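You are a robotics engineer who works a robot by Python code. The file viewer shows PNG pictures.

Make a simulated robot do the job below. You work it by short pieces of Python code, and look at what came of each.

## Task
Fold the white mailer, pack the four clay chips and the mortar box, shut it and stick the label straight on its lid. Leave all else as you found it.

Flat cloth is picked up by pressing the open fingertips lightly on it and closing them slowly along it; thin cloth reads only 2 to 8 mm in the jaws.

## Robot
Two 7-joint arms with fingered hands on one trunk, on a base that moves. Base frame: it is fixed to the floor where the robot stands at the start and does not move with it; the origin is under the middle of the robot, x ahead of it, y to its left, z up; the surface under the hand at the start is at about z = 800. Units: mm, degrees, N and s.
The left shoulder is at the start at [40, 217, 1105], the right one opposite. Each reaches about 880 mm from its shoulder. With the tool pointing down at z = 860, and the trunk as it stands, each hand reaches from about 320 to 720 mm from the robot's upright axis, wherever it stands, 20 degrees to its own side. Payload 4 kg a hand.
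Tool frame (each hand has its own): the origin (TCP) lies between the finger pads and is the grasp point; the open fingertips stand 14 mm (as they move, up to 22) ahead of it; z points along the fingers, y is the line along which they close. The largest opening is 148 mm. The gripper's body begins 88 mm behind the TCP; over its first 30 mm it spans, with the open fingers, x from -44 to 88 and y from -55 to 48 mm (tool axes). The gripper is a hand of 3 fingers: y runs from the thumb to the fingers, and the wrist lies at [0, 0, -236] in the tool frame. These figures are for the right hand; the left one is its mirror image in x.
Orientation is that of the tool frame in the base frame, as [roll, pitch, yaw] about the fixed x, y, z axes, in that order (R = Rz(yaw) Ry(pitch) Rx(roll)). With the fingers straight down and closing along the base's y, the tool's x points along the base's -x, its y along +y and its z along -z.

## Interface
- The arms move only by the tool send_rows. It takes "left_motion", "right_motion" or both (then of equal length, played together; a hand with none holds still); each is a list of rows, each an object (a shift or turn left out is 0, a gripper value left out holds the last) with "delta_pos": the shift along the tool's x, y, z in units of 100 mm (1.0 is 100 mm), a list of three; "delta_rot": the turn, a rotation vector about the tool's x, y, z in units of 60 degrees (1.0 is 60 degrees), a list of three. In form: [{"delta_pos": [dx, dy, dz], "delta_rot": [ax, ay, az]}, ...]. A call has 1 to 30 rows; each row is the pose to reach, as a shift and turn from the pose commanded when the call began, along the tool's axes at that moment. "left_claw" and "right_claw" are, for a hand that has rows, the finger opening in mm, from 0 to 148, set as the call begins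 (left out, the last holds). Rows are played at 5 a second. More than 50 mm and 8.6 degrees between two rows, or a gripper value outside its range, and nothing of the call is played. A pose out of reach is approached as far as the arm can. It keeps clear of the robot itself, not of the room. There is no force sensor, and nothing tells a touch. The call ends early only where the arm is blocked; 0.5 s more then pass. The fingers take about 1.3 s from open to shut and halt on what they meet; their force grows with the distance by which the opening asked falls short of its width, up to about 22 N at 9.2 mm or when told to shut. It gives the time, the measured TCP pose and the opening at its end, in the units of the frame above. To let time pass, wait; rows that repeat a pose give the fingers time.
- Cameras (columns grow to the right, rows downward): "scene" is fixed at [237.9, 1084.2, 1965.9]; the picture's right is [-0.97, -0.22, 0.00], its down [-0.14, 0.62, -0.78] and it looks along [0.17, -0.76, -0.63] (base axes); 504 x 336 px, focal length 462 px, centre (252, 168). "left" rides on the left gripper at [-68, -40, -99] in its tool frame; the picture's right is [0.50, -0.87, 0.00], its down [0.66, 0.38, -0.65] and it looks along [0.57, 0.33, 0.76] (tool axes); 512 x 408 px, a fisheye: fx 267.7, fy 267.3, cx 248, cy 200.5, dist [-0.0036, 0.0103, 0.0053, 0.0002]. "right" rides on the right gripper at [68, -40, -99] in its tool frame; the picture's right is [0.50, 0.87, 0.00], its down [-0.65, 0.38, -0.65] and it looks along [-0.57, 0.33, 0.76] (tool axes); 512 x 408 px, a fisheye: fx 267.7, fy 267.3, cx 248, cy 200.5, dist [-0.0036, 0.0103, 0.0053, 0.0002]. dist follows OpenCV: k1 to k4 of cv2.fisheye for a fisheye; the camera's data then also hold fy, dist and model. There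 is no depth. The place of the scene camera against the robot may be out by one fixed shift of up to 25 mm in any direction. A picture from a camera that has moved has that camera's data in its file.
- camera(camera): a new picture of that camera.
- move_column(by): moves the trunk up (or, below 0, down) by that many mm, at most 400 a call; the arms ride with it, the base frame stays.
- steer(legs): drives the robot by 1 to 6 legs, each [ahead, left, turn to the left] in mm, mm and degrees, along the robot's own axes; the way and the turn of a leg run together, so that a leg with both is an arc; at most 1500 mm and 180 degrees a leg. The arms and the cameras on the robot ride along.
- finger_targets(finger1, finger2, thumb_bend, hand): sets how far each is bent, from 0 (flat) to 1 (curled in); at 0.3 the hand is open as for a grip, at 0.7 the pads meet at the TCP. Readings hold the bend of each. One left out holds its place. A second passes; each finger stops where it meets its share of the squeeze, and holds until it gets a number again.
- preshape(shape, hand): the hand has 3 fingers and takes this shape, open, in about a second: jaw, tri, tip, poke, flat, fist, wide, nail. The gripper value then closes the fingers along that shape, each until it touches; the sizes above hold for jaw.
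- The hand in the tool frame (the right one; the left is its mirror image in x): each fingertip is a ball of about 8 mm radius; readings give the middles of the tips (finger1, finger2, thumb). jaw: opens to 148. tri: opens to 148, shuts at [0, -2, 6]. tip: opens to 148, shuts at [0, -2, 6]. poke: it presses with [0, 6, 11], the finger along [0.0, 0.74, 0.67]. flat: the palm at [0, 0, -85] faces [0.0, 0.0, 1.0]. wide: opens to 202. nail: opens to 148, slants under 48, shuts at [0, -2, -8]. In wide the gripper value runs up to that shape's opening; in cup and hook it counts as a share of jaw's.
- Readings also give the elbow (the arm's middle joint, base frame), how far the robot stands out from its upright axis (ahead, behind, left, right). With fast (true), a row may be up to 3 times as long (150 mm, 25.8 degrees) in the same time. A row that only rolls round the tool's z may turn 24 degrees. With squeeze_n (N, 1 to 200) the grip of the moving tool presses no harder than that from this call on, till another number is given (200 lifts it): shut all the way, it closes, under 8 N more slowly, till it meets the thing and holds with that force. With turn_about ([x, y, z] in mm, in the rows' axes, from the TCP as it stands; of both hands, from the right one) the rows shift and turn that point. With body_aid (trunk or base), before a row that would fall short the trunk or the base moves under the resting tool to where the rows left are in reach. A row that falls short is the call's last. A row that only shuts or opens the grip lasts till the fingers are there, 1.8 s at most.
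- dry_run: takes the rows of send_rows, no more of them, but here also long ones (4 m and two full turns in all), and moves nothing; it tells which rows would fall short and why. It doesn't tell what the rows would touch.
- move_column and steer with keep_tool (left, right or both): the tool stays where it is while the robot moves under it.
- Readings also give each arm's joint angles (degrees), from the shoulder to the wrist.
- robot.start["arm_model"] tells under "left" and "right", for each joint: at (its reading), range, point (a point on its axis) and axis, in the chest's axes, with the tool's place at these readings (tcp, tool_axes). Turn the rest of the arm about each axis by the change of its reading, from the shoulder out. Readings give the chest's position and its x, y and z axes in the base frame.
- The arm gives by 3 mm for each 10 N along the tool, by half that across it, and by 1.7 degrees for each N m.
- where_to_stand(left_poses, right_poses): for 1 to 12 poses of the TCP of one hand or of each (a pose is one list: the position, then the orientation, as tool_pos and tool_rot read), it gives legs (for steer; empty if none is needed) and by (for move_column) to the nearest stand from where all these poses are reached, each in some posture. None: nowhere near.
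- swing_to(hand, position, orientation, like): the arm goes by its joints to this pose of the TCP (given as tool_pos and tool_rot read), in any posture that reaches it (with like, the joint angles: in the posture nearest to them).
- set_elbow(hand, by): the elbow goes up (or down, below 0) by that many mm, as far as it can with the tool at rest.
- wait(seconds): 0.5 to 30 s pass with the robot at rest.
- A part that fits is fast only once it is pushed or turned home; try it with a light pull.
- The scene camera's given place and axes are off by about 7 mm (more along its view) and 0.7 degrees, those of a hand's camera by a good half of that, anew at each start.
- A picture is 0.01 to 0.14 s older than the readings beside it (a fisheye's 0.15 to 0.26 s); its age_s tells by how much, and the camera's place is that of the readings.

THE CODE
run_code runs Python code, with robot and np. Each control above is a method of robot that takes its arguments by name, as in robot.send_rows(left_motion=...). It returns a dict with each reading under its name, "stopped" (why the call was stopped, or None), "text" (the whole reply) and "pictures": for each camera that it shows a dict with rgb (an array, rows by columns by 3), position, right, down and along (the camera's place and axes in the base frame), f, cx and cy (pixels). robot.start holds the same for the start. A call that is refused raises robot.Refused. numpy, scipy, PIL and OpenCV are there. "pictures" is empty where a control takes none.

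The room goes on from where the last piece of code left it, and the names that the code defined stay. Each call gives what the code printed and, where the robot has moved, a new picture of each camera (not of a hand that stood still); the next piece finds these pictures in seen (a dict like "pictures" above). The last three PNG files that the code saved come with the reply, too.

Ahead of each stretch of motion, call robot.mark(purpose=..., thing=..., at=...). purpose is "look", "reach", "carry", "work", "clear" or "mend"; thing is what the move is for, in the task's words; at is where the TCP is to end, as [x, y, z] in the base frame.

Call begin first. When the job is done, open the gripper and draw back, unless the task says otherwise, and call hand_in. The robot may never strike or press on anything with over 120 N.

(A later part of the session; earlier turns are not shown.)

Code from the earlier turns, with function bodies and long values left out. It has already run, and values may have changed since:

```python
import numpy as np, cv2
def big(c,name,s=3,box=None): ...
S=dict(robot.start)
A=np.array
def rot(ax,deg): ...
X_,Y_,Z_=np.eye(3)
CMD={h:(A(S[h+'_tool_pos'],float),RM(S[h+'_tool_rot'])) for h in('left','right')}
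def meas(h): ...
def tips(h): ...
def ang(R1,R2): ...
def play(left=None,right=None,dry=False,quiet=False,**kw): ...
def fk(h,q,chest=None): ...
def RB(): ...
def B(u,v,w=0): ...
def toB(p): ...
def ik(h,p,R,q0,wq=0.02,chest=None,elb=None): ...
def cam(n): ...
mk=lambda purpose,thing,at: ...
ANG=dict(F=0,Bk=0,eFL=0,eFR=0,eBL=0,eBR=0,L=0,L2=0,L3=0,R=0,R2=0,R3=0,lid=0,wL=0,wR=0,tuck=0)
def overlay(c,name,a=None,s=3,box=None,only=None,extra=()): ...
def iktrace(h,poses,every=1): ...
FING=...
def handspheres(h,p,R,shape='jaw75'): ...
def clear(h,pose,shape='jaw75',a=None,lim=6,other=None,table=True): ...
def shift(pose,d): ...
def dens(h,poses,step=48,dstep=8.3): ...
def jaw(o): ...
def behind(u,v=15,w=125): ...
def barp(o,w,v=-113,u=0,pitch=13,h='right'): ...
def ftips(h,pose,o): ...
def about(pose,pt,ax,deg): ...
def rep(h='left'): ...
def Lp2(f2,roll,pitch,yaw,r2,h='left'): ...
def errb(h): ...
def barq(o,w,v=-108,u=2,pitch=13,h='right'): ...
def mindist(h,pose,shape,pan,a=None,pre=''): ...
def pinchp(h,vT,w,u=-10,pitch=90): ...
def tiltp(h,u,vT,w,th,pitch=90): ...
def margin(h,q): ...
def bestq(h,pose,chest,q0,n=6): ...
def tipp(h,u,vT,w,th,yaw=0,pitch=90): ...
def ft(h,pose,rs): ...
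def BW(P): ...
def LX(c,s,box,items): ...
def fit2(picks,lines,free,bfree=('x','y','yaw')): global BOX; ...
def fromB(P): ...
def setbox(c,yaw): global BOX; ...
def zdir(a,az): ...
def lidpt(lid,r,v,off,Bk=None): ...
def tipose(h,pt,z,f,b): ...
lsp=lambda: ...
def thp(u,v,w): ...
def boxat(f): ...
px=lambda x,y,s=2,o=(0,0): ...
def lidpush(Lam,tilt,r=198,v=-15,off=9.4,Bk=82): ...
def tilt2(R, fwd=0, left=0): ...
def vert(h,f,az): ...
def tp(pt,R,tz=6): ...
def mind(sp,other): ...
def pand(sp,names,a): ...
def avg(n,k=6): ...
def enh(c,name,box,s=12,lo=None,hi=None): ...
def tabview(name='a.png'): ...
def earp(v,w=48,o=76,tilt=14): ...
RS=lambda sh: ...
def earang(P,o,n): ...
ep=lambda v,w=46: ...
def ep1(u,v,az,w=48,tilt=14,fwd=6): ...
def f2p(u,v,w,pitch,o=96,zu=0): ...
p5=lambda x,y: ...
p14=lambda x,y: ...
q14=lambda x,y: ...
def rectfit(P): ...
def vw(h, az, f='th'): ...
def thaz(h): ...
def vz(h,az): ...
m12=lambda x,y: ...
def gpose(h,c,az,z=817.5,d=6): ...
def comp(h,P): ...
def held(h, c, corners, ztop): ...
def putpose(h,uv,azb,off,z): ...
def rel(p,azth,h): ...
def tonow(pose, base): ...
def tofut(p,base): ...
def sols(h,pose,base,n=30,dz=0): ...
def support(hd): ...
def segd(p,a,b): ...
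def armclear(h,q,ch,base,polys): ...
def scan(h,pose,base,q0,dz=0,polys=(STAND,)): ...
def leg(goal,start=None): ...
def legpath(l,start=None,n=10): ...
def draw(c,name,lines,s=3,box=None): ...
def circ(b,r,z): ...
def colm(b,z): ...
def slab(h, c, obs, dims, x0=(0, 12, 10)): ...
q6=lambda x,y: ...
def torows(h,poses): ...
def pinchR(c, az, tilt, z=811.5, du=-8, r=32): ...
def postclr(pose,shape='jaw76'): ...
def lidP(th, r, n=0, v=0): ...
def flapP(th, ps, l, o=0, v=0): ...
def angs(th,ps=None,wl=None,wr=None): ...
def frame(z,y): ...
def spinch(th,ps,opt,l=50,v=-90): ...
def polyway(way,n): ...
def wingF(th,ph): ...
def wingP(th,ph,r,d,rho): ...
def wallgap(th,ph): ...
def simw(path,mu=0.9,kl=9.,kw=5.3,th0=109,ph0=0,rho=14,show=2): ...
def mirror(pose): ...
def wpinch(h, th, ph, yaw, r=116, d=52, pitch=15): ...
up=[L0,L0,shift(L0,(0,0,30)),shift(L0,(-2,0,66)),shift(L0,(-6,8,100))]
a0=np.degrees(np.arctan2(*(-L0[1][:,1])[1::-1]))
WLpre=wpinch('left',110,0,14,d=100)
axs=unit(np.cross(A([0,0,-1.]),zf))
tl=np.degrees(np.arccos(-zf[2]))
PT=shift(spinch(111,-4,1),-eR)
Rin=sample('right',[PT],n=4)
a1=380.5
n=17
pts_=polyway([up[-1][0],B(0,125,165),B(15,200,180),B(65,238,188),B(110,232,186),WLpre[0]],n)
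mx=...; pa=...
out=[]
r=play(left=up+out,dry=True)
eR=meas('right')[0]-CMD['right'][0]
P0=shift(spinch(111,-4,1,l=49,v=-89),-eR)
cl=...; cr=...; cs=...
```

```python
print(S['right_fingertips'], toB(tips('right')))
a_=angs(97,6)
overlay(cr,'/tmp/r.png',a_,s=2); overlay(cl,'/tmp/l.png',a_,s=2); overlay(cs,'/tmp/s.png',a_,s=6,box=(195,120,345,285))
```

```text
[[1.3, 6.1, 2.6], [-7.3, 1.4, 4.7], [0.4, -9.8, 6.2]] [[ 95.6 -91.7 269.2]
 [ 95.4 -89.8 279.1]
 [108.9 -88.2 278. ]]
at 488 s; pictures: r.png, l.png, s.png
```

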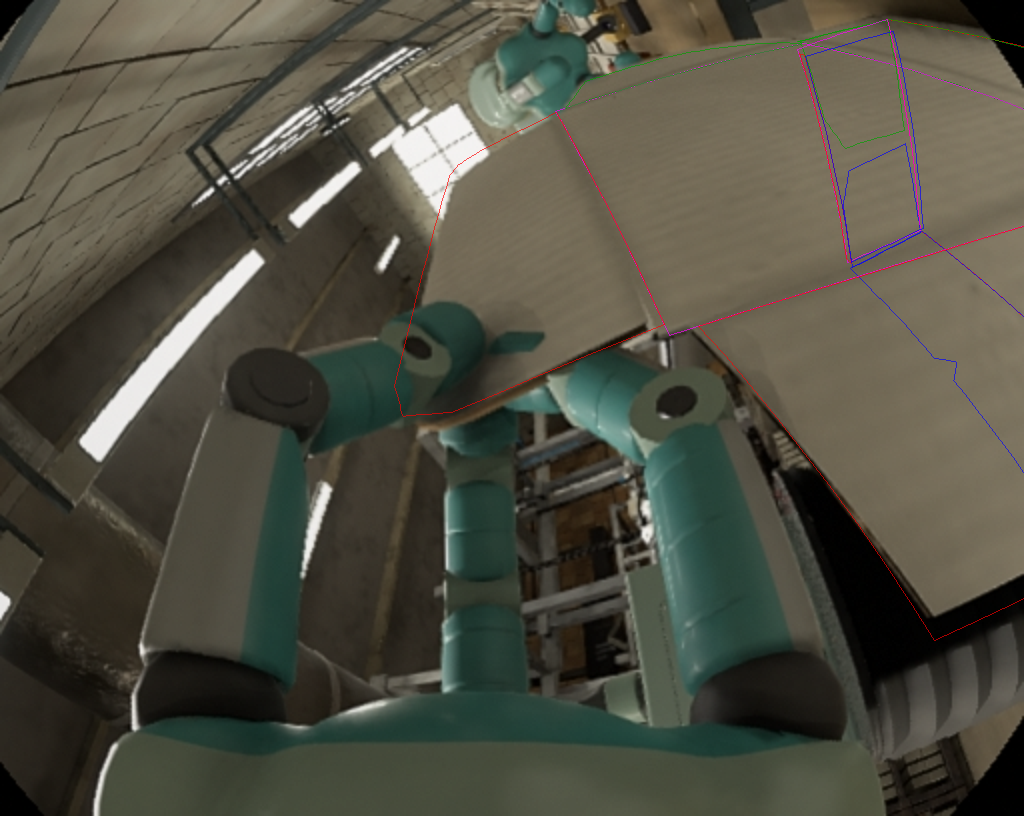

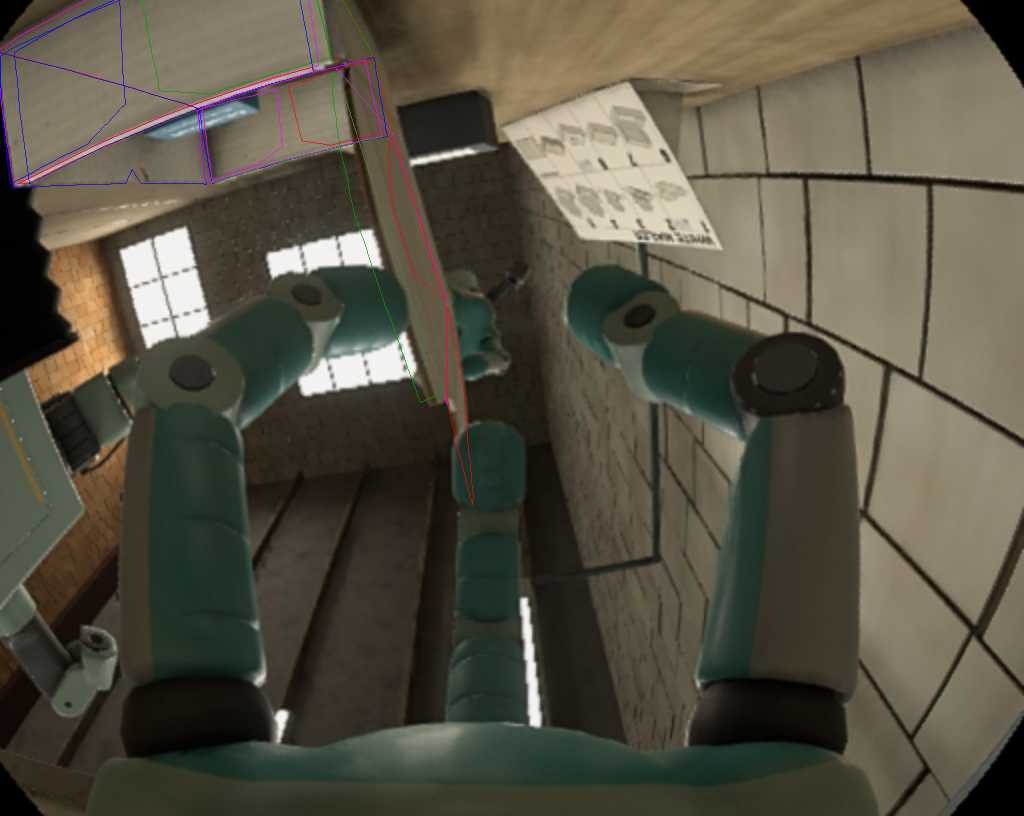

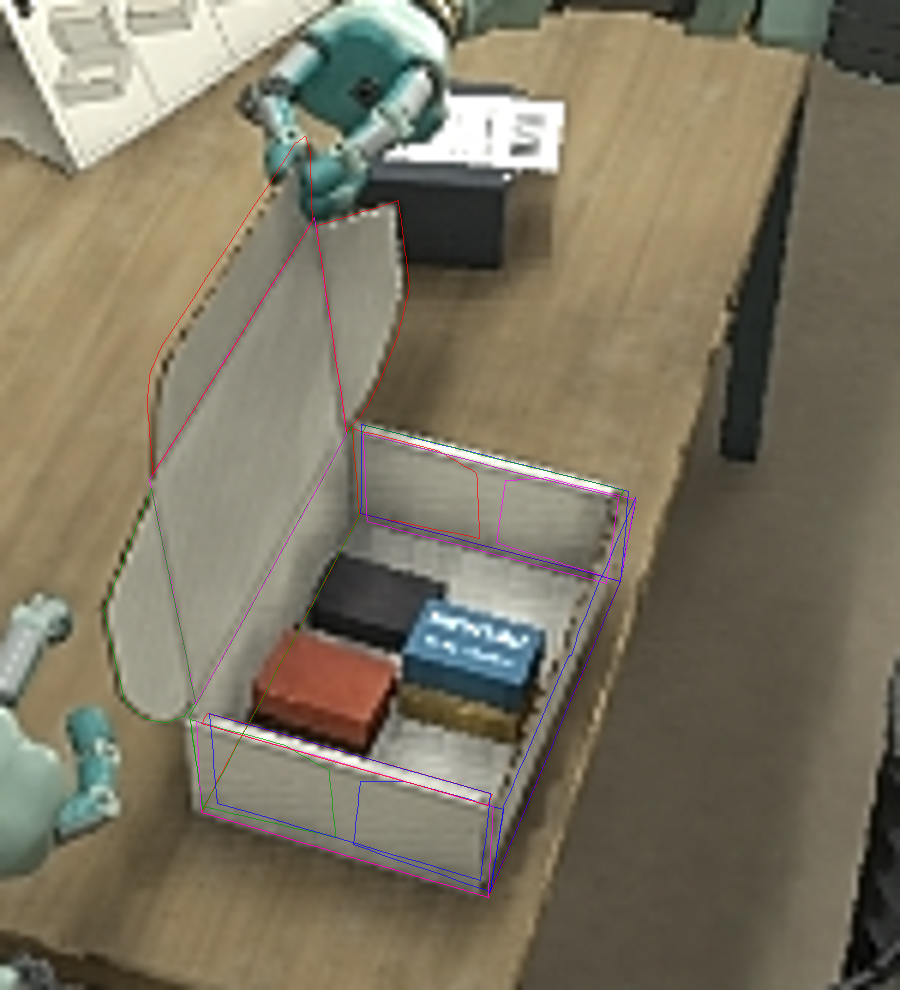

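```python
def twrench(th,ps,l1=13,v=-95,r=28.5,pitch=12,gap=19):
    D=r*np.sqrt(3); be=np.degrees(np.arcsin(gap/D))
    a=np.radians(th-ps-(60-be)); o=A([np.sin(a),0,np.cos(a)]); R=frame(Y_,-o)
    ax=RB()@A([np.sin(np.radians(th)),0,np.cos(np.radians(th))])   # about the lid's normal: fingers slant toward the hinge
    R=rot(ax,-pitch)@R
    f1=A([r*0.866,r*0.5,6]); tb=A([0,-r,6])
    mid=B(*flapP(th,ps,l1+D*np.cos(np.radians(be))/2,0,v))
    return (mid-R@((f1+tb)/2),R)
for ps in(8,30,55,80,104):
    P=twrench(106,ps); print(ps,toB(P[0]),(RB().T@P[1][:,2]).round(2),clear('right',P,'jaw40',angs(106,ps,wr=20),lim=5,table=False))
print(toB(CMD['right'][0]),ang(CMD['right'][1],twrench(104,10)[1]))
path=[twrench(106,ps) for ps in np.linspace(10,106,13)]
iktrace('right',path,3)
```

```text
8 [ 123.5 -100.1  268.2] [-0.1  1.  -0.2] f12/tuck:-1 thtip/tuck:-1 f1tip/tuck:0 f12/lid:1 f11/wR:1 th2/tuck:2 f11/lid:4 f12/wR:4
30 [ 108.1 -101.2  262.5] [-0.1  1.  -0.2] f12/tuck:-2 f11/wR:-1 thtip/tuck:-1 f12/lid:-0 f1tip/tuck:-0 f12/wR:2 th2/tuck:2 f11/lid:3
55 [  94.7 -102.5  249.6] [-0.1  1.  -0.2] f11/wR:-3 f12/tuck:-3 f12/lid:-3 f12/wR:-2 thtip/tuck:-1 f1tip/tuck:-0 f11/lid:0 th2/tuck:2 f11/tuck:4
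80 [  88.  -103.4  232.1] [-0.1  1.  -0.2] f12/lid:-6 f12/wR:-6 f12/tuck:-4 f11/wR:-4 f11/lid:-3 thtip/tuck:-1 f1tip/tuck:-0 f11/tuck:2 th2/tuck:2
104 [  89.2 -103.8  214.2] [-0.1  1.  -0.2] f12/lid:-9 f12/wR:-6 f12/tuck:-5 f11/lid:-4 f11/wR:-3 f11/tuck:-1 thtip/tuck:-1 f1tip/tuck:0 f1tip/lid:2 th2/tuck:3
[103.6 -95.6 268.6] 12.46052780381336
0 e0.1 [ 87.5  29.6 -80.1  49.4 -48.   92.9 -50.8] elb [ 238.6 -339.5 1093.7] wr [ 135.3 -330.7  315. ]
3 e0.0 [ 84.4  33.  -75.6  57.3 -50.2  88.7 -70.4] elb [ 224.5 -357.1 1079.3] wr [ 119.  -331.9  307.9]
6 e0.0 [ 80.8  35.  -71.4  62.4 -52.8  86.4 -91.8] elb [ 214.3 -367.  1062.1] wr [ 106.9 -333.1  294.7]
9 e0.0 [  77.2   35.5  -67.8   64.4  -55.8   86.  -115.2] elb [ 209.  -369.5 1044.8] wr [ 101.3 -333.9  277.7]
12 e0.0 [  74.3   34.5  -64.9   63.2  -59.    87.4 -140.4] elb [ 209.5 -364.8 1030.1] wr [ 103.1 -334.3  259.8]
at 488 s; pictures: none, as the robot has not moved
```

```python
for sh in('jaw36','jaw33','jaw30'): print(sh,A(FING[sh]).round(0).tolist())
for kw in(dict(l1=19,r=25.5,v=-97,pitch=12),dict(l1=20,r=25,v=-97,pitch=0),dict(l1=20,r=25,v=-97,pitch=20)):
    print(kw)
    for ps in(8,40,70,104):
        P=twrench(106,ps,**kw); print('  ',ps,toB(P[0]),clear('right',P,'jaw33',angs(106,ps,wr=20),lim=3,table=False))
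```

```text
jaw36 [[35.0, -88.0], [58.0, -40.0], [38.0, -10.0], [26.0, 6.0]]
jaw33 [[35.0, -88.0], [57.0, -40.0], [37.0, -10.0], [24.0, 6.0]]
jaw30 [[35.0, -88.0], [56.0, -40.0], [36.0, -10.0], [23.0, 6.0]]
{'l1': 19, 'r': 25.5, 'v': -97, 'pitch': 12}
   8 [ 125.6 -102.1  271.1] thtip/tuck:-1 f12/tuck:-1 f1tip/tuck:0 th2/tuck:2
   40 [ 102.3 -103.5  261.6] f12/tuck:-2 thtip/tuck:-1 f1tip/tuck:-0 th2/tuck:2 f11/wR:2
   70 [  88.2 -104.7  242.6] f12/tuck:-3 f11/wR:-2 thtip/tuck:-1 f1tip/tuck:-0 f12/wR:1 f12/lid:1 f11/lid:1 th2/tuck:2
   104 [  86.1 -105.5  215.9] f11/wR:-6 f11/lid:-4 f12/lid:-4 f12/wR:-4 f12/tuck:-3 thtip/tuck:-1 f1tip/tuck:0 f11/tuck:0 th2/tuck:2
{'l1': 20, 'r': 25, 'v': -97, 'pitch': 0}
   8 [ 125.6 -103.   270.5] f11/wR:-5 f12/tuck:-1 thtip/tuck:-0 f1tip/tuck:0 f11/lid:1 th2/tuck:2 f12/lid:2 f10/wR:2
   40 [ 101.9 -103.   260.9] f11/wR:-6 f12/tuck:-1 thtip/tuck:-1 f1tip/tuck:0 f11/lid:0 th2/tuck:2 f12/lid:2
   70 [  87.5 -103.   241.7] f11/wR:-7 f11/lid:-2 thtip/tuck:-1 f12/tuck:-1 f1tip/tuck:0 f12/wR:1 f12/lid:1 th2/tuck:2
   104 [  85.2 -103.   214.7] f11/wR:-9 f12/wR:-4 f12/lid:-4 f11/lid:-4 thtip/tuck:-1 f12/tuck:-0 f1tip/tuck:0 th2/tuck:2
{'l1': 20, 'r': 25, 'v': -97, 'pitch': 20}
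   8 [ 126.1 -101.3  272.2] thtip/tuck:-1 f12/tuck:-0 f1tip/tuck:-0 th2/tuck:2
   40 [ 102.5 -103.7  263. ] f12/tuck:-2 thtip/tuck:-1 f1tip/tuck:-1 th2/tuck:2
   70 [  88.2 -105.6  244.2] f12/tuck:-4 thtip/tuck:-1 f1tip/tuck:-1 f11/wR:2 f12/lid:2 th2/tuck:2 f12/wR:3
   104 [  85.9 -106.8  217.4] f11/lid:-5 f12/tuck:-5 f12/lid:-4 f11/wR:-4 f12/wR:-4 f11/tuck:-1 thtip/tuck:-1 f1tip/tuck:-0
at 488 s; pictures: none, as the robot has not moved
```

```python
kw=dict(l1=19,r=25,v=-95,pitch=16)
eR=A([-1.2,1,0.])
P1=shift(twrench(103,10,**kw),-eR)
path=dens('right',[P1],dstep=6)+[P1]+[shift(twrench(th,ps,**kw),-eR) for th,ps in zip(np.linspace(103,106,7)[1:],np.linspace(10,55,7)[1:])]
mk('mend','tuck flap of the mailer',twrench(106,104,**kw)[0])
play(right=path,right_claw=35)
print(S['right_fingertips'],toB(tips('right')))
a_=angs(106,55)
cl=avg('left',2); cr=avg('right',2); cs=avg('scene',2); overlay(cr,'/tmp/r.png',a_,s=2); overlay(cl,'/tmp/l.png',a_,s=2); overlay(cs,'/tmp/s.png',a_,s=6,box=(195,120,345,285))
```

```text
["right joints allow a turn about the tool's z of: [290.0, -90.0]"]
right pos [ 507.   -95.1 1055.3] err [-2.3 -0.2  2. ] angerr 0.2 open 31.0 bend [0.72, 0.65, 0.59] q [84.1, 34.7, -73.1, 62.8, -55.5, 88.3, -83.4] elb [219.1, -365.1, 1081.3]
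[[4.0, 9.8, -0.2], [-16.2, 8.9, 5.2], [-1.0, -29.9, 7.1]] [[  94.8 -106.7  245.2]
 [  75.3 -101.2  250.5]
 [ 100.7  -88.8  281.2]]
at 491 s; pictures: scene, right, r.png, l.png, s.png
```

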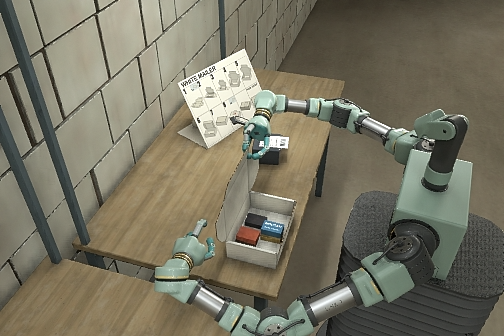

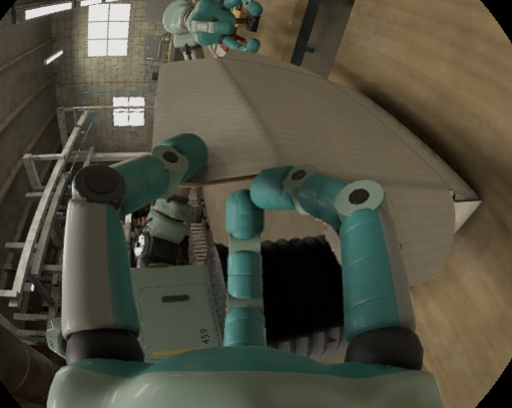

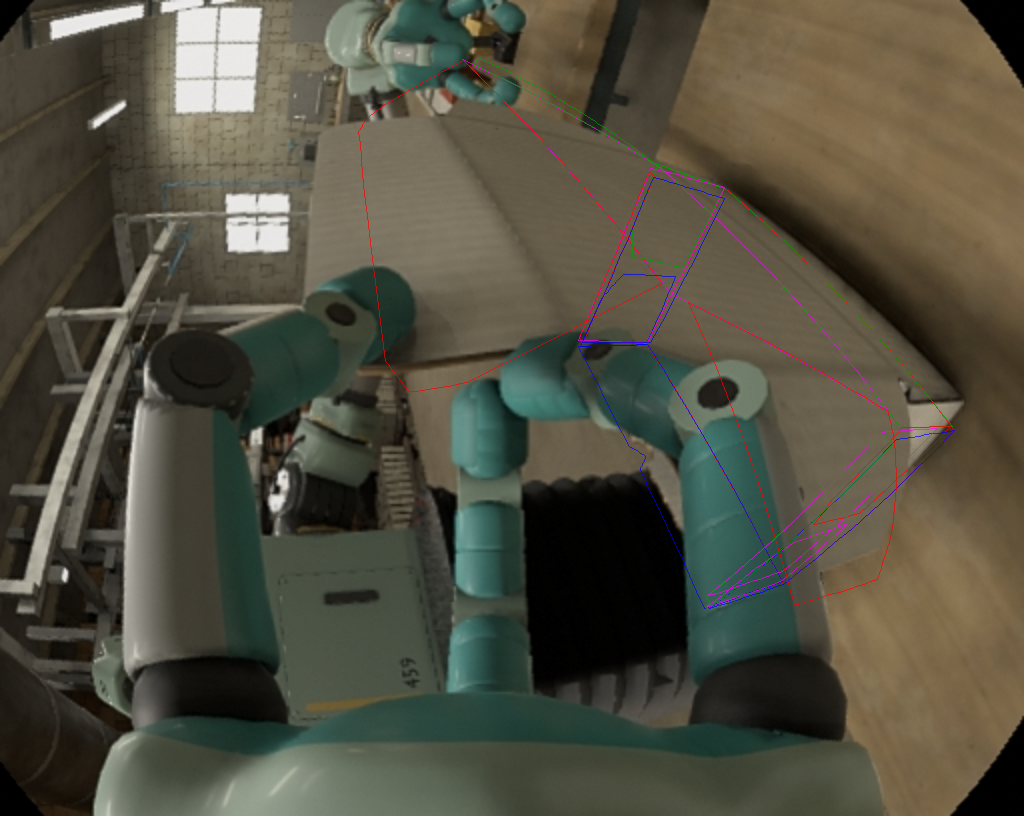

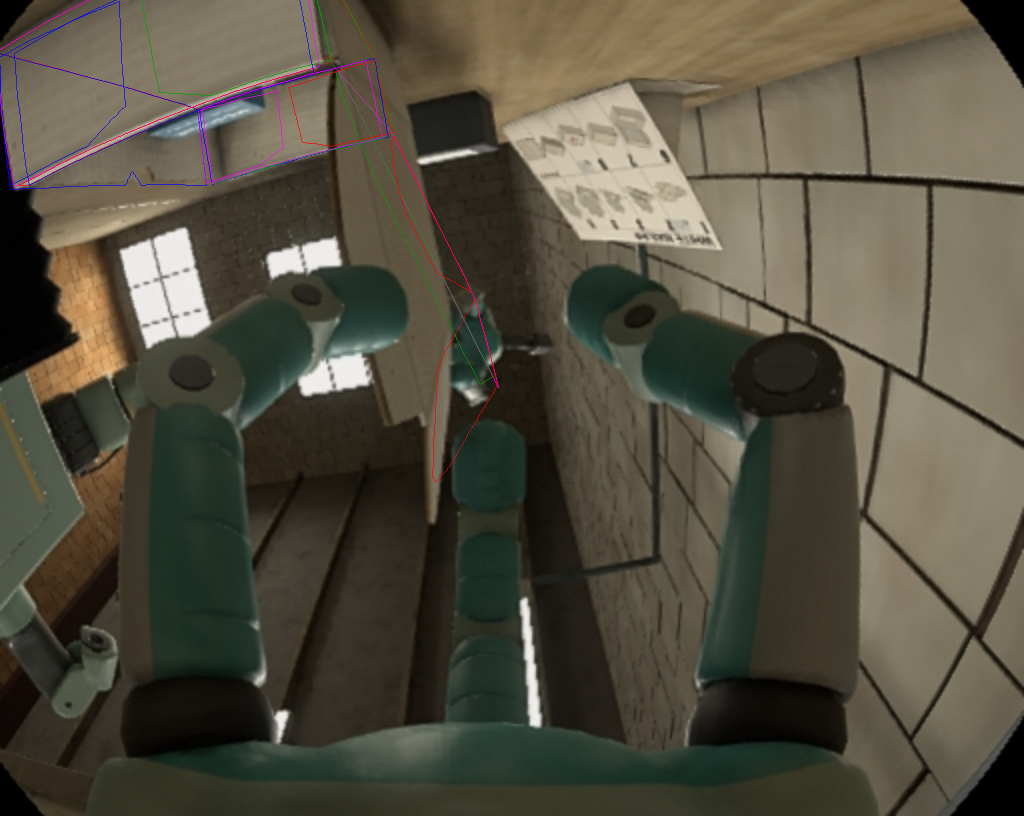

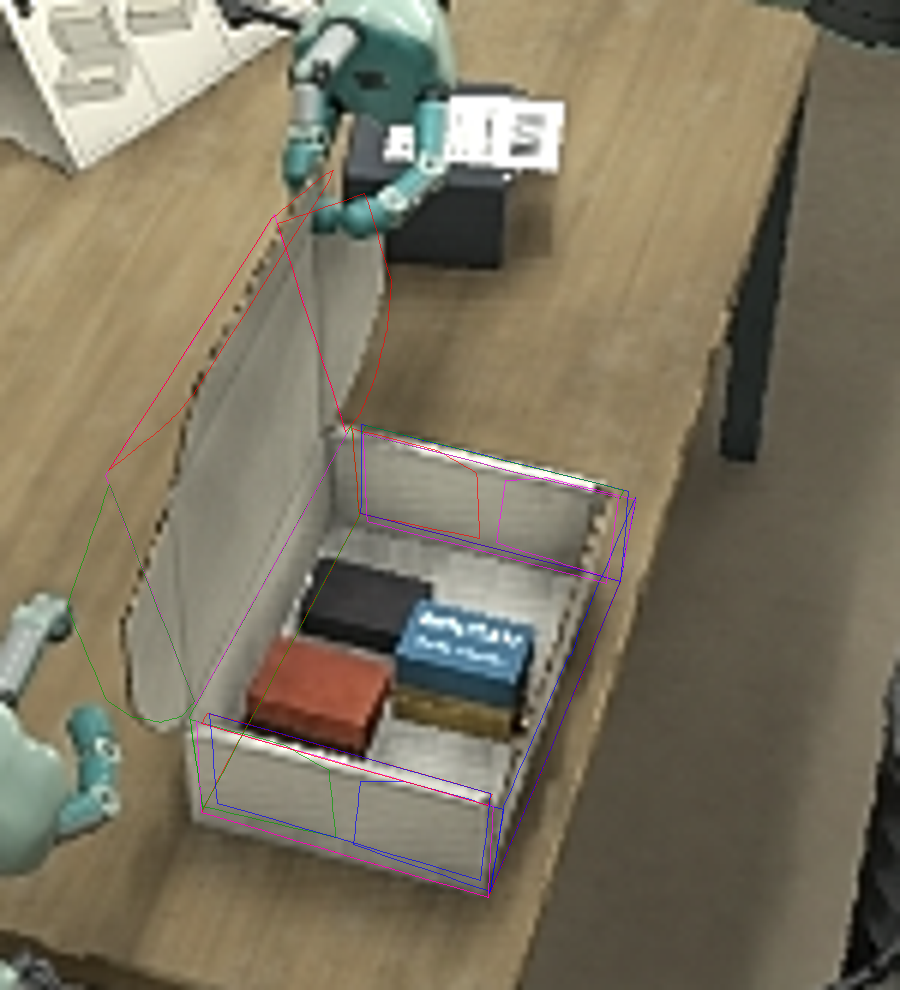

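```python
P0=CMD['right']; zt=P0[1][:,2]
ub=RB()@X_
path=[shift(P0,ub*5-zt*2),shift(P0,ub*12-zt*14),shift(P0,ub*16-zt*38),shift(P0,ub*14-zt*66)]
mk('clear','tuck flap of the mailer',path[-1][0])
r=play(right=path,dry=True)
if 'every row is in reach' in r['text']:
    play(right=path,right_claw=50)
    cl=avg('left',3); cr=avg('right',3); cs=avg('scene',4); big(cr,'/tmp/r.png',2); big(cl,'/tmp/l.png',2); overlay(cs,'/tmp/s.png',s=6,box=(195,120,345,285))
```

```text
every row is in reach
right fingertips at the last pose, as now bent (base frame): [[520.0, -161.0, 1059.0], [502.0, -154.0, 1065.0], [529.0, -145.0, 1096.0]]
["right joints allow a turn about the tool's z of: [290.0, -70.0]"]
right pos [ 515.9 -157.6 1069.8] err [-3.4  2.8 -1. ] angerr 0.3 open 50.7 bend [0.56, 0.57, 0.56] q [88.1, 33.8, -75.7, 47.0, -59.7, 105.8, -96.5] elb [219.6, -364.3, 1101.2]
at 492 s; pictures: scene, right, r.png, l.png, s.png
```

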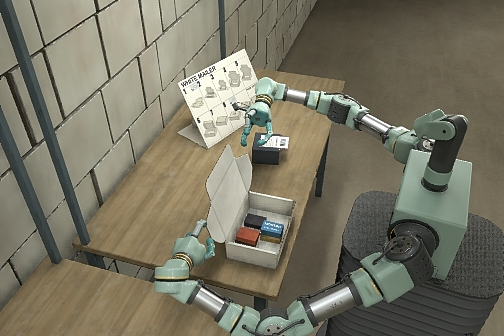

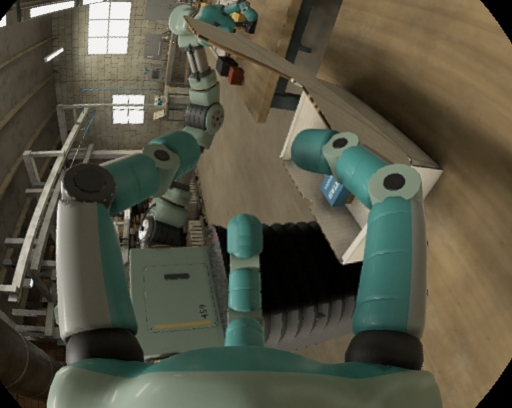

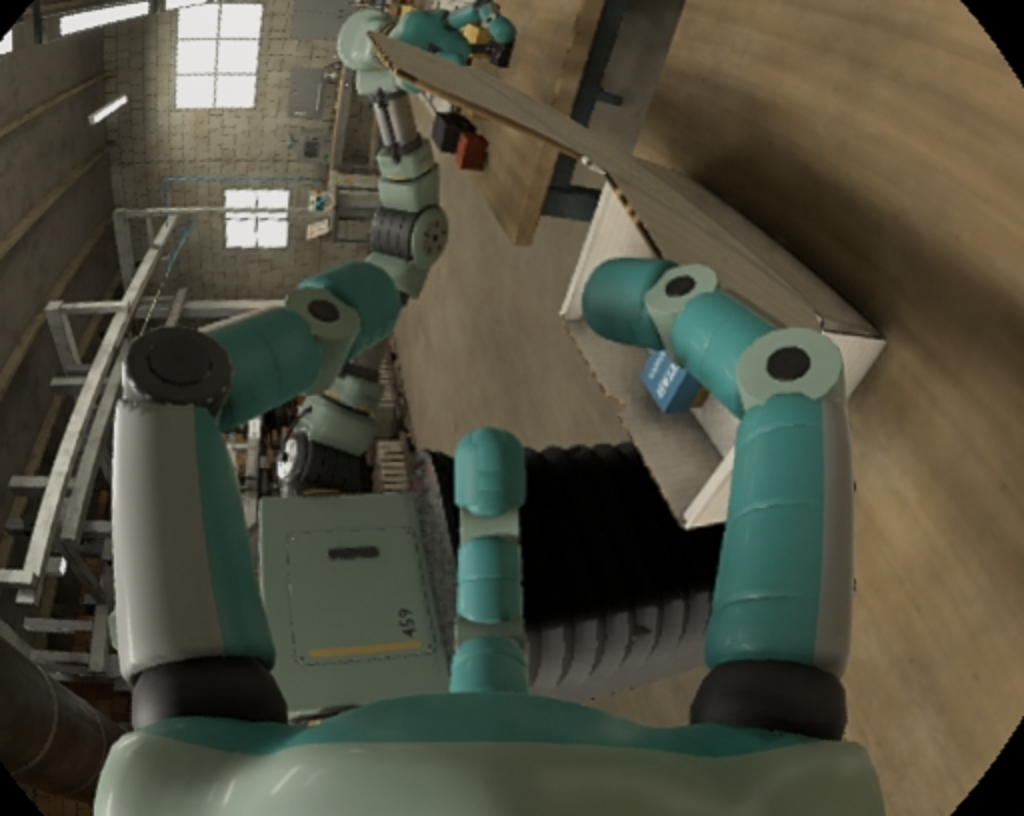

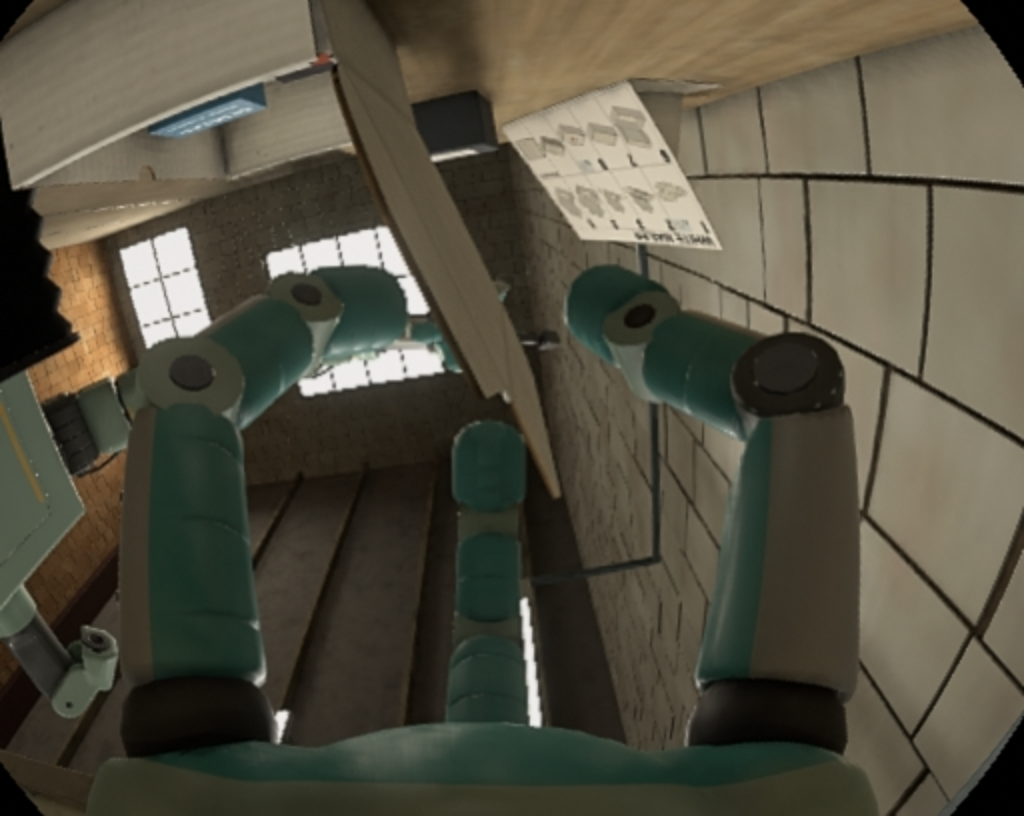

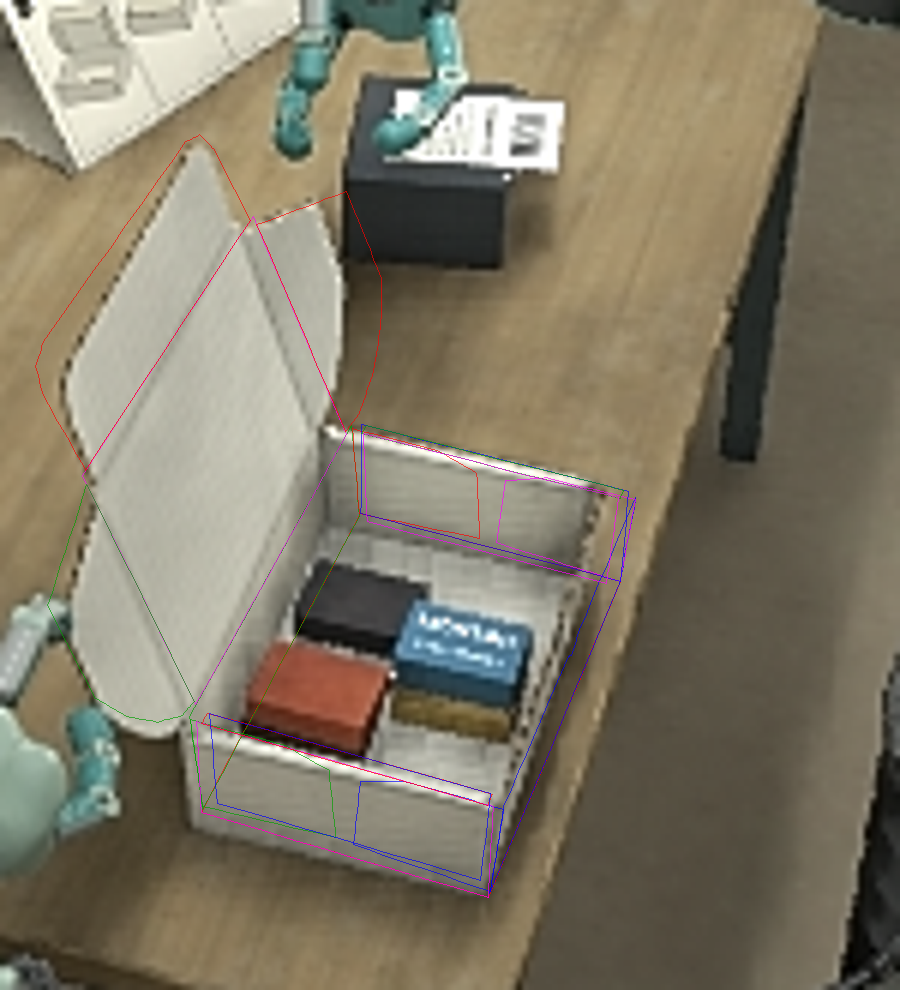

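```python
o6=(195,120)
picks=[(cs,'base',(-82,125),px(488,897,6,o6)),(cs,'base',(82,125),px(193,826,6,o6)),(cs,'lid',(312,114),px(95,487,6,o6)),(cs,'lid',(312,-114),px(250,228,6,o6)),(cs,'wR',(284,-180),px(315,200,6,o6)),
(cl,'L',(-82,197.5),px(13,190)),(cl,'wL',(284,180),px(490,397)),(cl,'wL',(306,114),px(505,393)),
(cr,'base',(82,-125),px(886,342)),(cr,'R',(-82,-197.5),px(686,529)),(cr,'L',(-82,197.5),px(561,317)),(cr,'tuck',(312,-110),px(585,158)),(cr,'wR',(306,-114),px(607,174))]
lines=[(cr,'tuck',((312,-110),(360,-110)),px(400,72)),(cl,'tuck',((312,110),(360,110)),px(540,465)),(cr,'wR',((306,-114),(284,-180)),px(655,250))]
fit2(picks,lines,['lid','tuck','wL','wR'])
overlay(cr,'/tmp/r.png',s=2); overlay(cl,'/tmp/l.png',s=2); overlay(cs,'/tmp/s.png',s=6,box=(195,120,345,285))
```

```text
c [438.1  26.9] T [-158.9   39.1] {'yaw': -4.3} {'lid': -12.2, 'tuck': 0.1, 'wL': -4.8, 'wR': 19.1}
res [0.6 0.6 1.6 2.3 0.7 1.2 1.1 4.4 1.8 3.3 2.8 3.3 0.8] [-0.1 -0.4  0.2]
at 492 s; pictures: r.png, l.png, s.png
```

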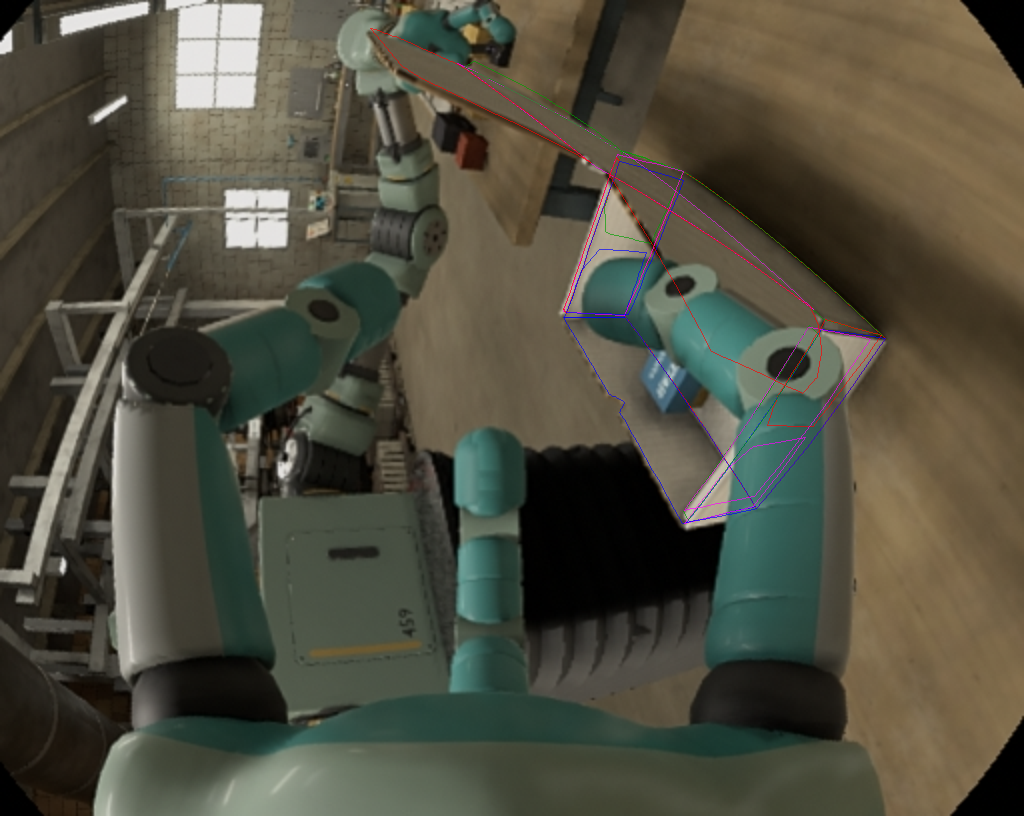

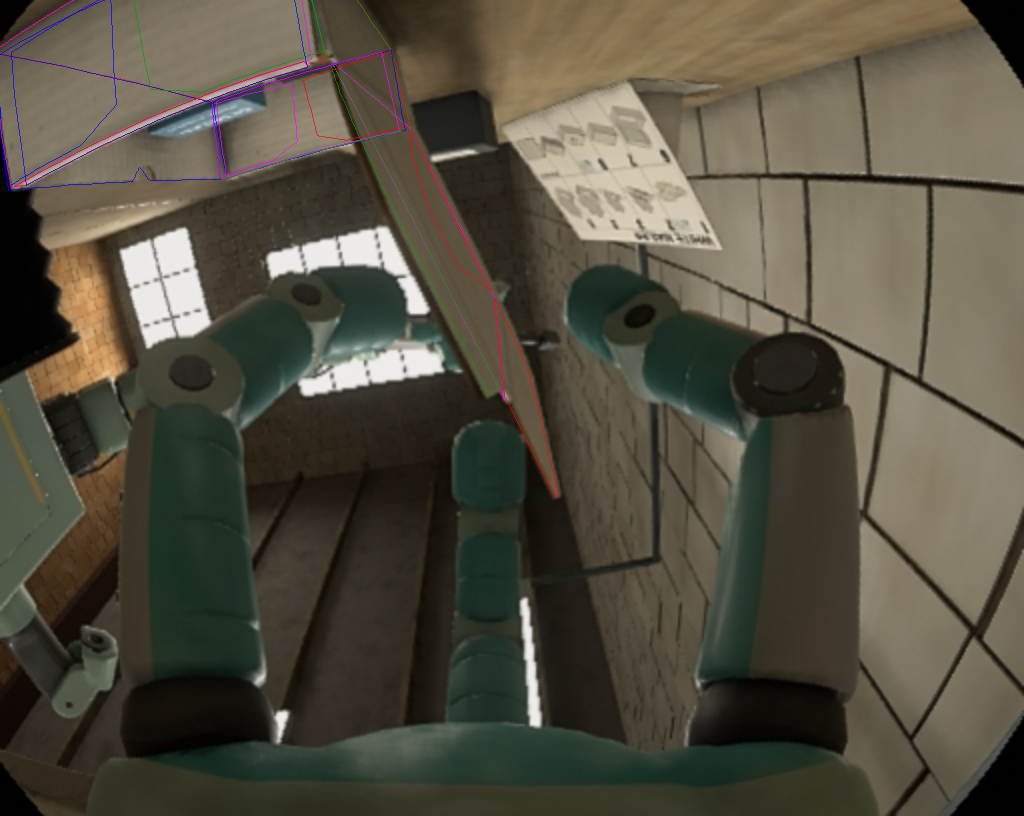

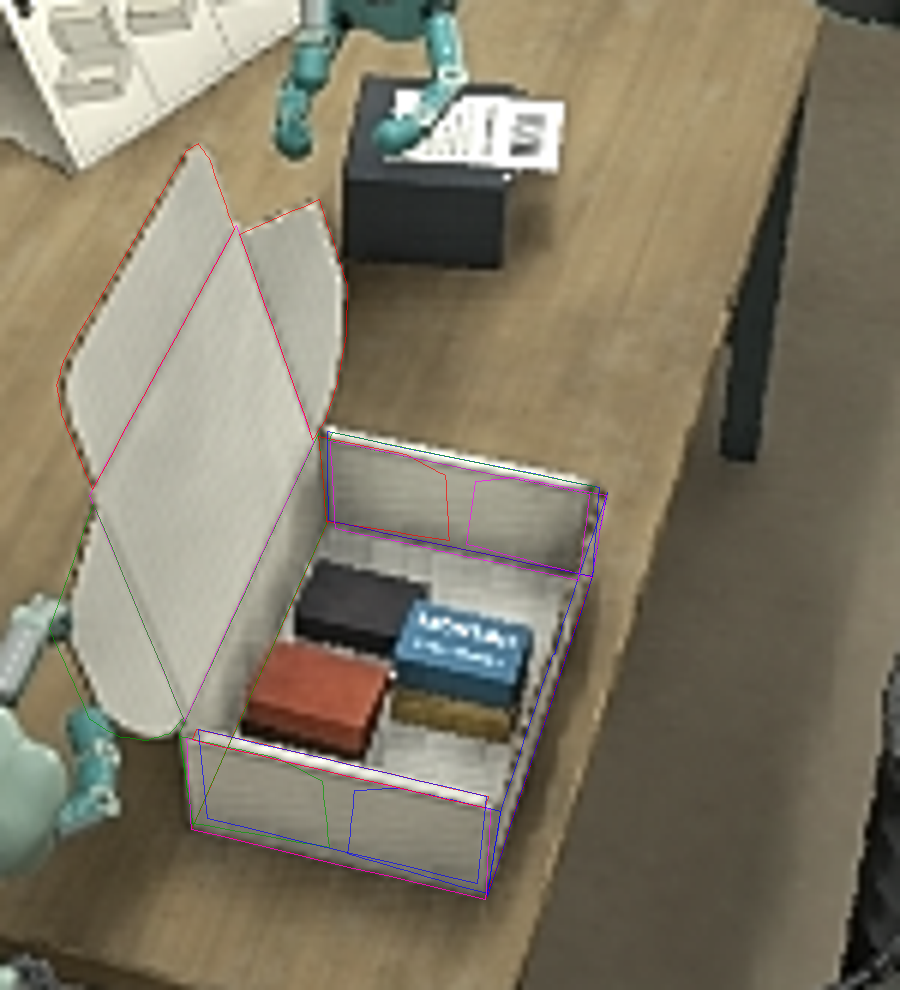

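```python
ANG['wL']=0; ANG['lid']=-11.5
print(A(FING['jaw8']).round(0).tolist(),A(FING['shut']).round(0).tolist())
def wp(h,th,ph,yaw,thR=None,r=114,d=45,pitch=20,dn=0):
    o,er,ed,nf=wingF(th,ph); _,er2,e2,n2=wingF(th if thR is None else thR,yaw)
    R=frame(-e2*np.cos(np.radians(pitch))-er2*np.sin(np.radians(pitch)),n2)
    P=(B(*(o+r*er+d*ed+dn*nf))-R@A([0,-2,6]),R)
    return P if h=='left' else mirror(P)
keys=[(105,2,48,105),(105,30,55,105),(104,60,58,105),(100,94,62,105),(75,94,62,105),(47,94,62,105)]
for h in('left','right'):
    q=A(S[h+'_joint angles'],float) if h=='left' else A([88,37,-97,51,-37,88,-8.])
    for k in keys:
        P=wp(h,*k); q,e,pts=ik(h,*P,q,0.05)
        print(h,k,toB(P[0]),'e%.1f'%e,q,'elb',pts[3],'wr',toB(pts[5]),'|',clear(h,P,'jaw8',angs(k[0],0,k[1],k[1]),lim=12,other=handspheres('right' if h=='left' else 'left',*wp('right' if h=='left' else 'left',*k),'jaw8')) if h=='left' else '')
```

```text
[[35.0, -88.0], [52.0, -38.0], [27.0, -9.0], [12.0, 6.0]] [[35, -88], [50, -37], [24, -8], [8, 6]]
left (105, 2, 48, 105) [110.2 161.3 186.9] e0.1 [  43.7   33.5  -10.7  111.4 -147.5   99.3   66.6] elb [282.4 448.5 900.1] wr [-27.7 309.6 307.5] | f2tip/wL:-6 f22/wL:-3 thtip/wL:-2 th2/wL:-2 f1tip/wL:-1 f12/wL:3 th1/wL:7
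left (105, 30, 55, 105) [ 89.8 154.6 192.4] e0.0 [  43.9   34.   -13.9  120.7 -158.1  104.4   76.8] elb [282.5 450.  901.3] wr [-64.6 281.6 317.3] | f2tip/wL:-4 f22/wL:-1 f1tip/wL:-1 thtip/wL:-0 th2/wL:2 f12/wL:3
left (104, 60, 58, 105) [ 71.7 137.8 196.5] e0.1 [  47.4   37.6  -22.7  126.4 -161.   103.3   89.3] elb [288.4 464.9 922. ] wr [-88.8 255.2 323.1] | f1tip/wL:-1 f2tip/wL:-1 f12/wL:0 f22/wL:0 thtip/wL:1 th2/wL:4 f11/wL:10
left (100, 94, 62, 105) [ 57.5 111.7 196.6] e0.4 [  64.    46.8  -50.5  131.  -161.    92.3  117.3] elb [ 306.3  498.7 1002.4] wr [-110.2  216.1  325.3] | f12/wL:-6 f1tip/wL:-5 thtip/wL:-1 f2tip/wL:-1 f22/wL:-0 th2/wL:4 f11/wL:6 f21/wL:10
left (75, 94, 62, 105) [  9.  111.7 175. ] e5.0 [  83.2   55.4  -80.   140.3 -161.    79.7  141.9] elb [ 295.1  534.9 1079.9] wr [-153.7  219.2  308.5] | f12/wL:-6 f1tip/wL:-5 thtip/wL:-1 f2tip/wL:-0 f22/wL:0 th2/wL:4 f21/wL:9 f11/wL:9
left (47, 94, 62, 105) [-28.7 111.7 129.3] e27.0 [  68.8   56.6  -71.9  141.  -161.    77.2  136.3] elb [ 278.8  543.2 1029.7] wr [-158.4  229.1  269.7] | f12/wL:-6 f1tip/wL:-5 thtip/wL:-1 f2tip/wL:-0 f22/wL:1 f21/wL:3 th2/wL:4 f11/wL:5 f21/tuck:5 f20/tuck:9 f21/lid:10
right (105, 2, 48, 105) [ 110.2 -161.3  186.9] e0.3 [ 118.3   40.9 -134.8   97.7  -12.4   10.8   33.8] elb [ 160.7 -395.7 1222. ] wr [ -27.5 -309.7  307.3] | 
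right (105, 30, 55, 105) [  89.8 -154.6  192.4] e0.1 [ 126.7   37.5 -143.8  108.4   -3.4   -5.1   40.9] elb [ 153.5 -379.4 1263.4] wr [ -64.5 -281.6  317.2] | 
right (104, 60, 58, 105) [  71.7 -137.8  196.5] e0.1 [ 129.2   35.8 -144.   115.2   12.5  -15.    33.9] elb [ 152.5 -370.4 1277.9] wr [ -88.8 -255.2  322.8] | 
right (100, 94, 62, 105) [  57.5 -111.7  196.6] e0.0 [ 130.6   31.1 -143.4  121.    19.6  -27.2   39.7] elb [ 164.2 -346.1 1294.3] wr [-110.5 -215.7  325. ] | 
right (75, 94, 62, 105) [   9.  -111.7  175. ] e0.0 [ 129.    34.8 -143.   131.7   19.3  -38.7   42.8] elb [ 156.9 -365.2 1279.6] wr [-158.9 -215.7  303.4] | 
right (47, 94, 62, 105) [ -28.7 -111.7  129.3] e0.0 [ 120.6   37.4 -142.4  138.9   15.8  -51.8   46.2] elb [ 169.6 -381.3 1235.9] wr [-196.6 -215.7  257.7] |
at 492 s; pictures: none, as the robot has not moved
```

```python
b=S['robot x, y, heading']
def backed(d): return (b[0]-d*np.cos(np.radians(b[2])),b[1]-d*np.sin(np.radians(b[2])),b[2])
def trace(h,poses,bb,q0,dz=0):
    q=A(q0,float); ch=A(S['chest position'])+A([0,0,dz])
    for P in poses:
        Pn=tonow(P,bb); q,e,m=bestq(h,Pn,ch,q); print('    e%.1f m%.0f'%(e,m),q,'elb',tofut(fk(h,q,ch)[2][3],bb))
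def pusher(pt,tilt,yawd=0,thumb='down'):
    # closed tips' middle at pt (box frame); hand tilted from the vertical to point backward, swung by yawd about the vertical
    R=RB()@rot(Z_,yawd)@rot(Y_,-tilt)@(vz('right',180) if thumb=='down' else vz('right',0))
    return (B(*pt)-R@A([0,0,6]),R)
keys=[(105,2,48,105),(105,30,55,105),(104,60,60,105),(100,94,68,105),(75,94,68,105),(47,94,68,105)]
for d in(80,140):
    bb=backed(d); print('back',d)
    for h,q0 in(('left',[75,45,-60,80,-90,50,40]),('right',[75,45,-60,80,-90,50,40])):
        print('  ',h); trace(h,[wp(h,*k,pitch=25) for k in keys],bb,q0)
    print('   brace'); trace('left',[pusher((92,0,84),t,-25,'up') for t in(10,25,35)],bb,[90,20,-90,50,-110,90,20])
    print('   push'); trace('right',[pusher((-100,0,90),45,y,th) for th in('up','down') for y in(0,30)],bb,[90,40,-90,110,-90,60,40])
```

```text
back 80
   left
    e0.0 m52 [  76.5   47.4  -63.5   88.5 -111.5   60.6   80.4] elb [ 241.9  510.9 1053. ]
    e0.0 m38 [  77.3   48.6  -64.6   98.9 -126.4   64.5   98.5] elb [ 238.3  517.2 1057.3]
    e0.0 m35 [  98.9   49.5  -95.5  106.1 -129.    52.6  126. ] elb [ 237.7  519.7 1139.5]
    e0.0 m20 [ 102.    43.9  -98.7  111.6 -143.7   65.   142.1] elb [ 254.1  489.5 1157.1]
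    e0.0 m10 [  94.6   46.8  -91.8  123.  -154.    75.7  143.6] elb [ 249.3  504.5 1122.9]
    e1.4 m0 [  98.9   46.7 -106.7  130.7 -164.    73.1  159. ] elb [ 247.6  505.5 1135.7]
   right
    e0.0 m58 [ 81.7  34.8 -68.8  70.7 -97.   61.5  59.5] elb [ 136.4 -353.6 1068.2]
    e0.0 m53 [  82.    38.2  -70.1   84.  -111.    59.6   81.1] elb [ 122.3 -369.3 1070.9]
    e0.0 m41 [  83.7   38.9  -72.7   93.2 -122.8   61.3   97.8] elb [ 120.1 -372.4 1078.7]
    e0.0 m35 [ 105.3   35.9 -105.1  101.2 -129.    48.1  135.1] elb [ 125.4 -356.7 1178.3]
    e0.0 m23 [  99.3   41.   -98.9  113.5 -141.4   57.3  139.4] elb [ 109.1 -380.6 1146. ]
    e0.0 m10 [  86.5   44.1  -90.6  122.  -154.2   65.9  139.1] elb [  96.8 -394.4 1085.6]
   brace
    e0.0 m27 [  91.9    3.8  -90.    45.2 -122.9   98.8   -7.5] elb [ 297.7  240.2 1114.5]
    e0.0 m37 [  91.7   15.4  -93.1   72.2 -127.    81.2   17.9] elb [ 304.8  314.1 1111.5]
    e0.0 m35 [  96.6   19.4 -105.    84.  -129.    64.5   38.6] elb [ 302.2  340.6 1135.6]
   push
    e0.0 m7 [ 114.4    2.5 -123.9  126.9 -157.2   88.6  105.7] elb [ 197.2 -166.5 1238.6]
    e0.0 m2 [ 100.9   24.9 -112.2  130.2 -162.2   71.4   69.5] elb [ 171.1 -302.  1156.7]
    e0.0 m7 [ 114.4    2.5 -123.9  126.9 -157.2   88.6  -74.3] elb [ 197.2 -166.5 1238.6]
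    e0.0 m2 [ 100.9   24.9 -112.2  130.2 -162.2   71.4 -110.5] elb [ 171.1 -302.  1156.6]
back 140
   left
    e0.0 m61 [  81.1   39.2  -67.3   69.5 -103.2   59.5   67.7] elb [ 210.7  474.7 1067.3]
    e0.0 m45 [  81.4   41.8  -68.6   82.1 -118.6   60.2   88.9] elb [ 203.9  489.2 1069.4]
    e0.0 m35 [  84.7   42.1  -74.1   90.4 -129.    62.   105.4] elb [ 204.6  490.  1083.6]
    e0.0 m30 [ 105.2   37.9 -105.8   96.6 -133.5   52.9  139.2] elb [ 208.1  467.3 1174.7]
    e0.0 m18 [  98.3   42.4  -97.9  109.1 -146.2   63.8  142.4] elb [ 202.2  491.6 1140. ]
    e0.0 m5 [  86.4   44.8  -90.2  117.8 -159.    72.2  143. ] elb [ 196.9  504.3 1084.7]
   right
    e0.0 m41 [ 84.4  22.6 -65.4  42.9 -93.8  68.6  39.4] elb [ 122.5 -279.8 1081.5]
    e0.0 m52 [  82.3   28.8  -65.7   63.1 -107.2   63.1   64.6] elb [ 101.  -312.9 1070.6]
    e0.0 m47 [  83.4   31.2  -69.6   75.  -117.1   61.3   83.5] elb [  92.8 -324.9 1075.7]
    e0.0 m35 [  89.6   30.9  -81.4   84.7 -129.    59.8  109.3] elb [  95.8 -322.5 1105.2]
    e0.0 m35 [ 104.4   35.2 -108.2   98.7 -129.    43.5  136.6] elb [  70.5 -343.2 1172.2]
    e0.0 m19 [  92.6   40.   -98.5  108.1 -144.5   52.8  138.6] elb [  57.7 -366.  1112.1]
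   brace
    e17.7 m9 [  91.5   -9.6  -91.5   10.9 -115.9   91.2  -25.3] elb [ 212.4  169.6 1111.2]
    e0.0 m29 [  90.1    6.2  -90.    46.6 -122.1   79.1    1. ] elb [ 241.5  266.1 1102.9]
    e0.0 m37 [  90.9   13.7  -96.4   63.9 -125.3   65.4   20.6] elb [ 245.8  313.6 1104.9]
   push
    e0.0 m10 [ 111.6    6.1 -123.5  116.  -154.    80.6   97.2] elb [ 139.9 -179.3 1222.2]
    e0.0 m11 [ 101.    25.  -112.5  117.9 -153.2   59.7   63.8] elb [ 111.6 -291.8 1157.1]
    e0.0 m10 [ 111.6    6.1 -123.5  116.  -154.    80.6  -82.8] elb [ 139.9 -179.3 1222.2]
    e0.0 m11 [ 101.    25.  -112.5  117.9 -153.2   59.7 -116.2] elb [ 111.6 -291.8 1157.1]
at 492 s; pictures: none, as the robot has not moved
```

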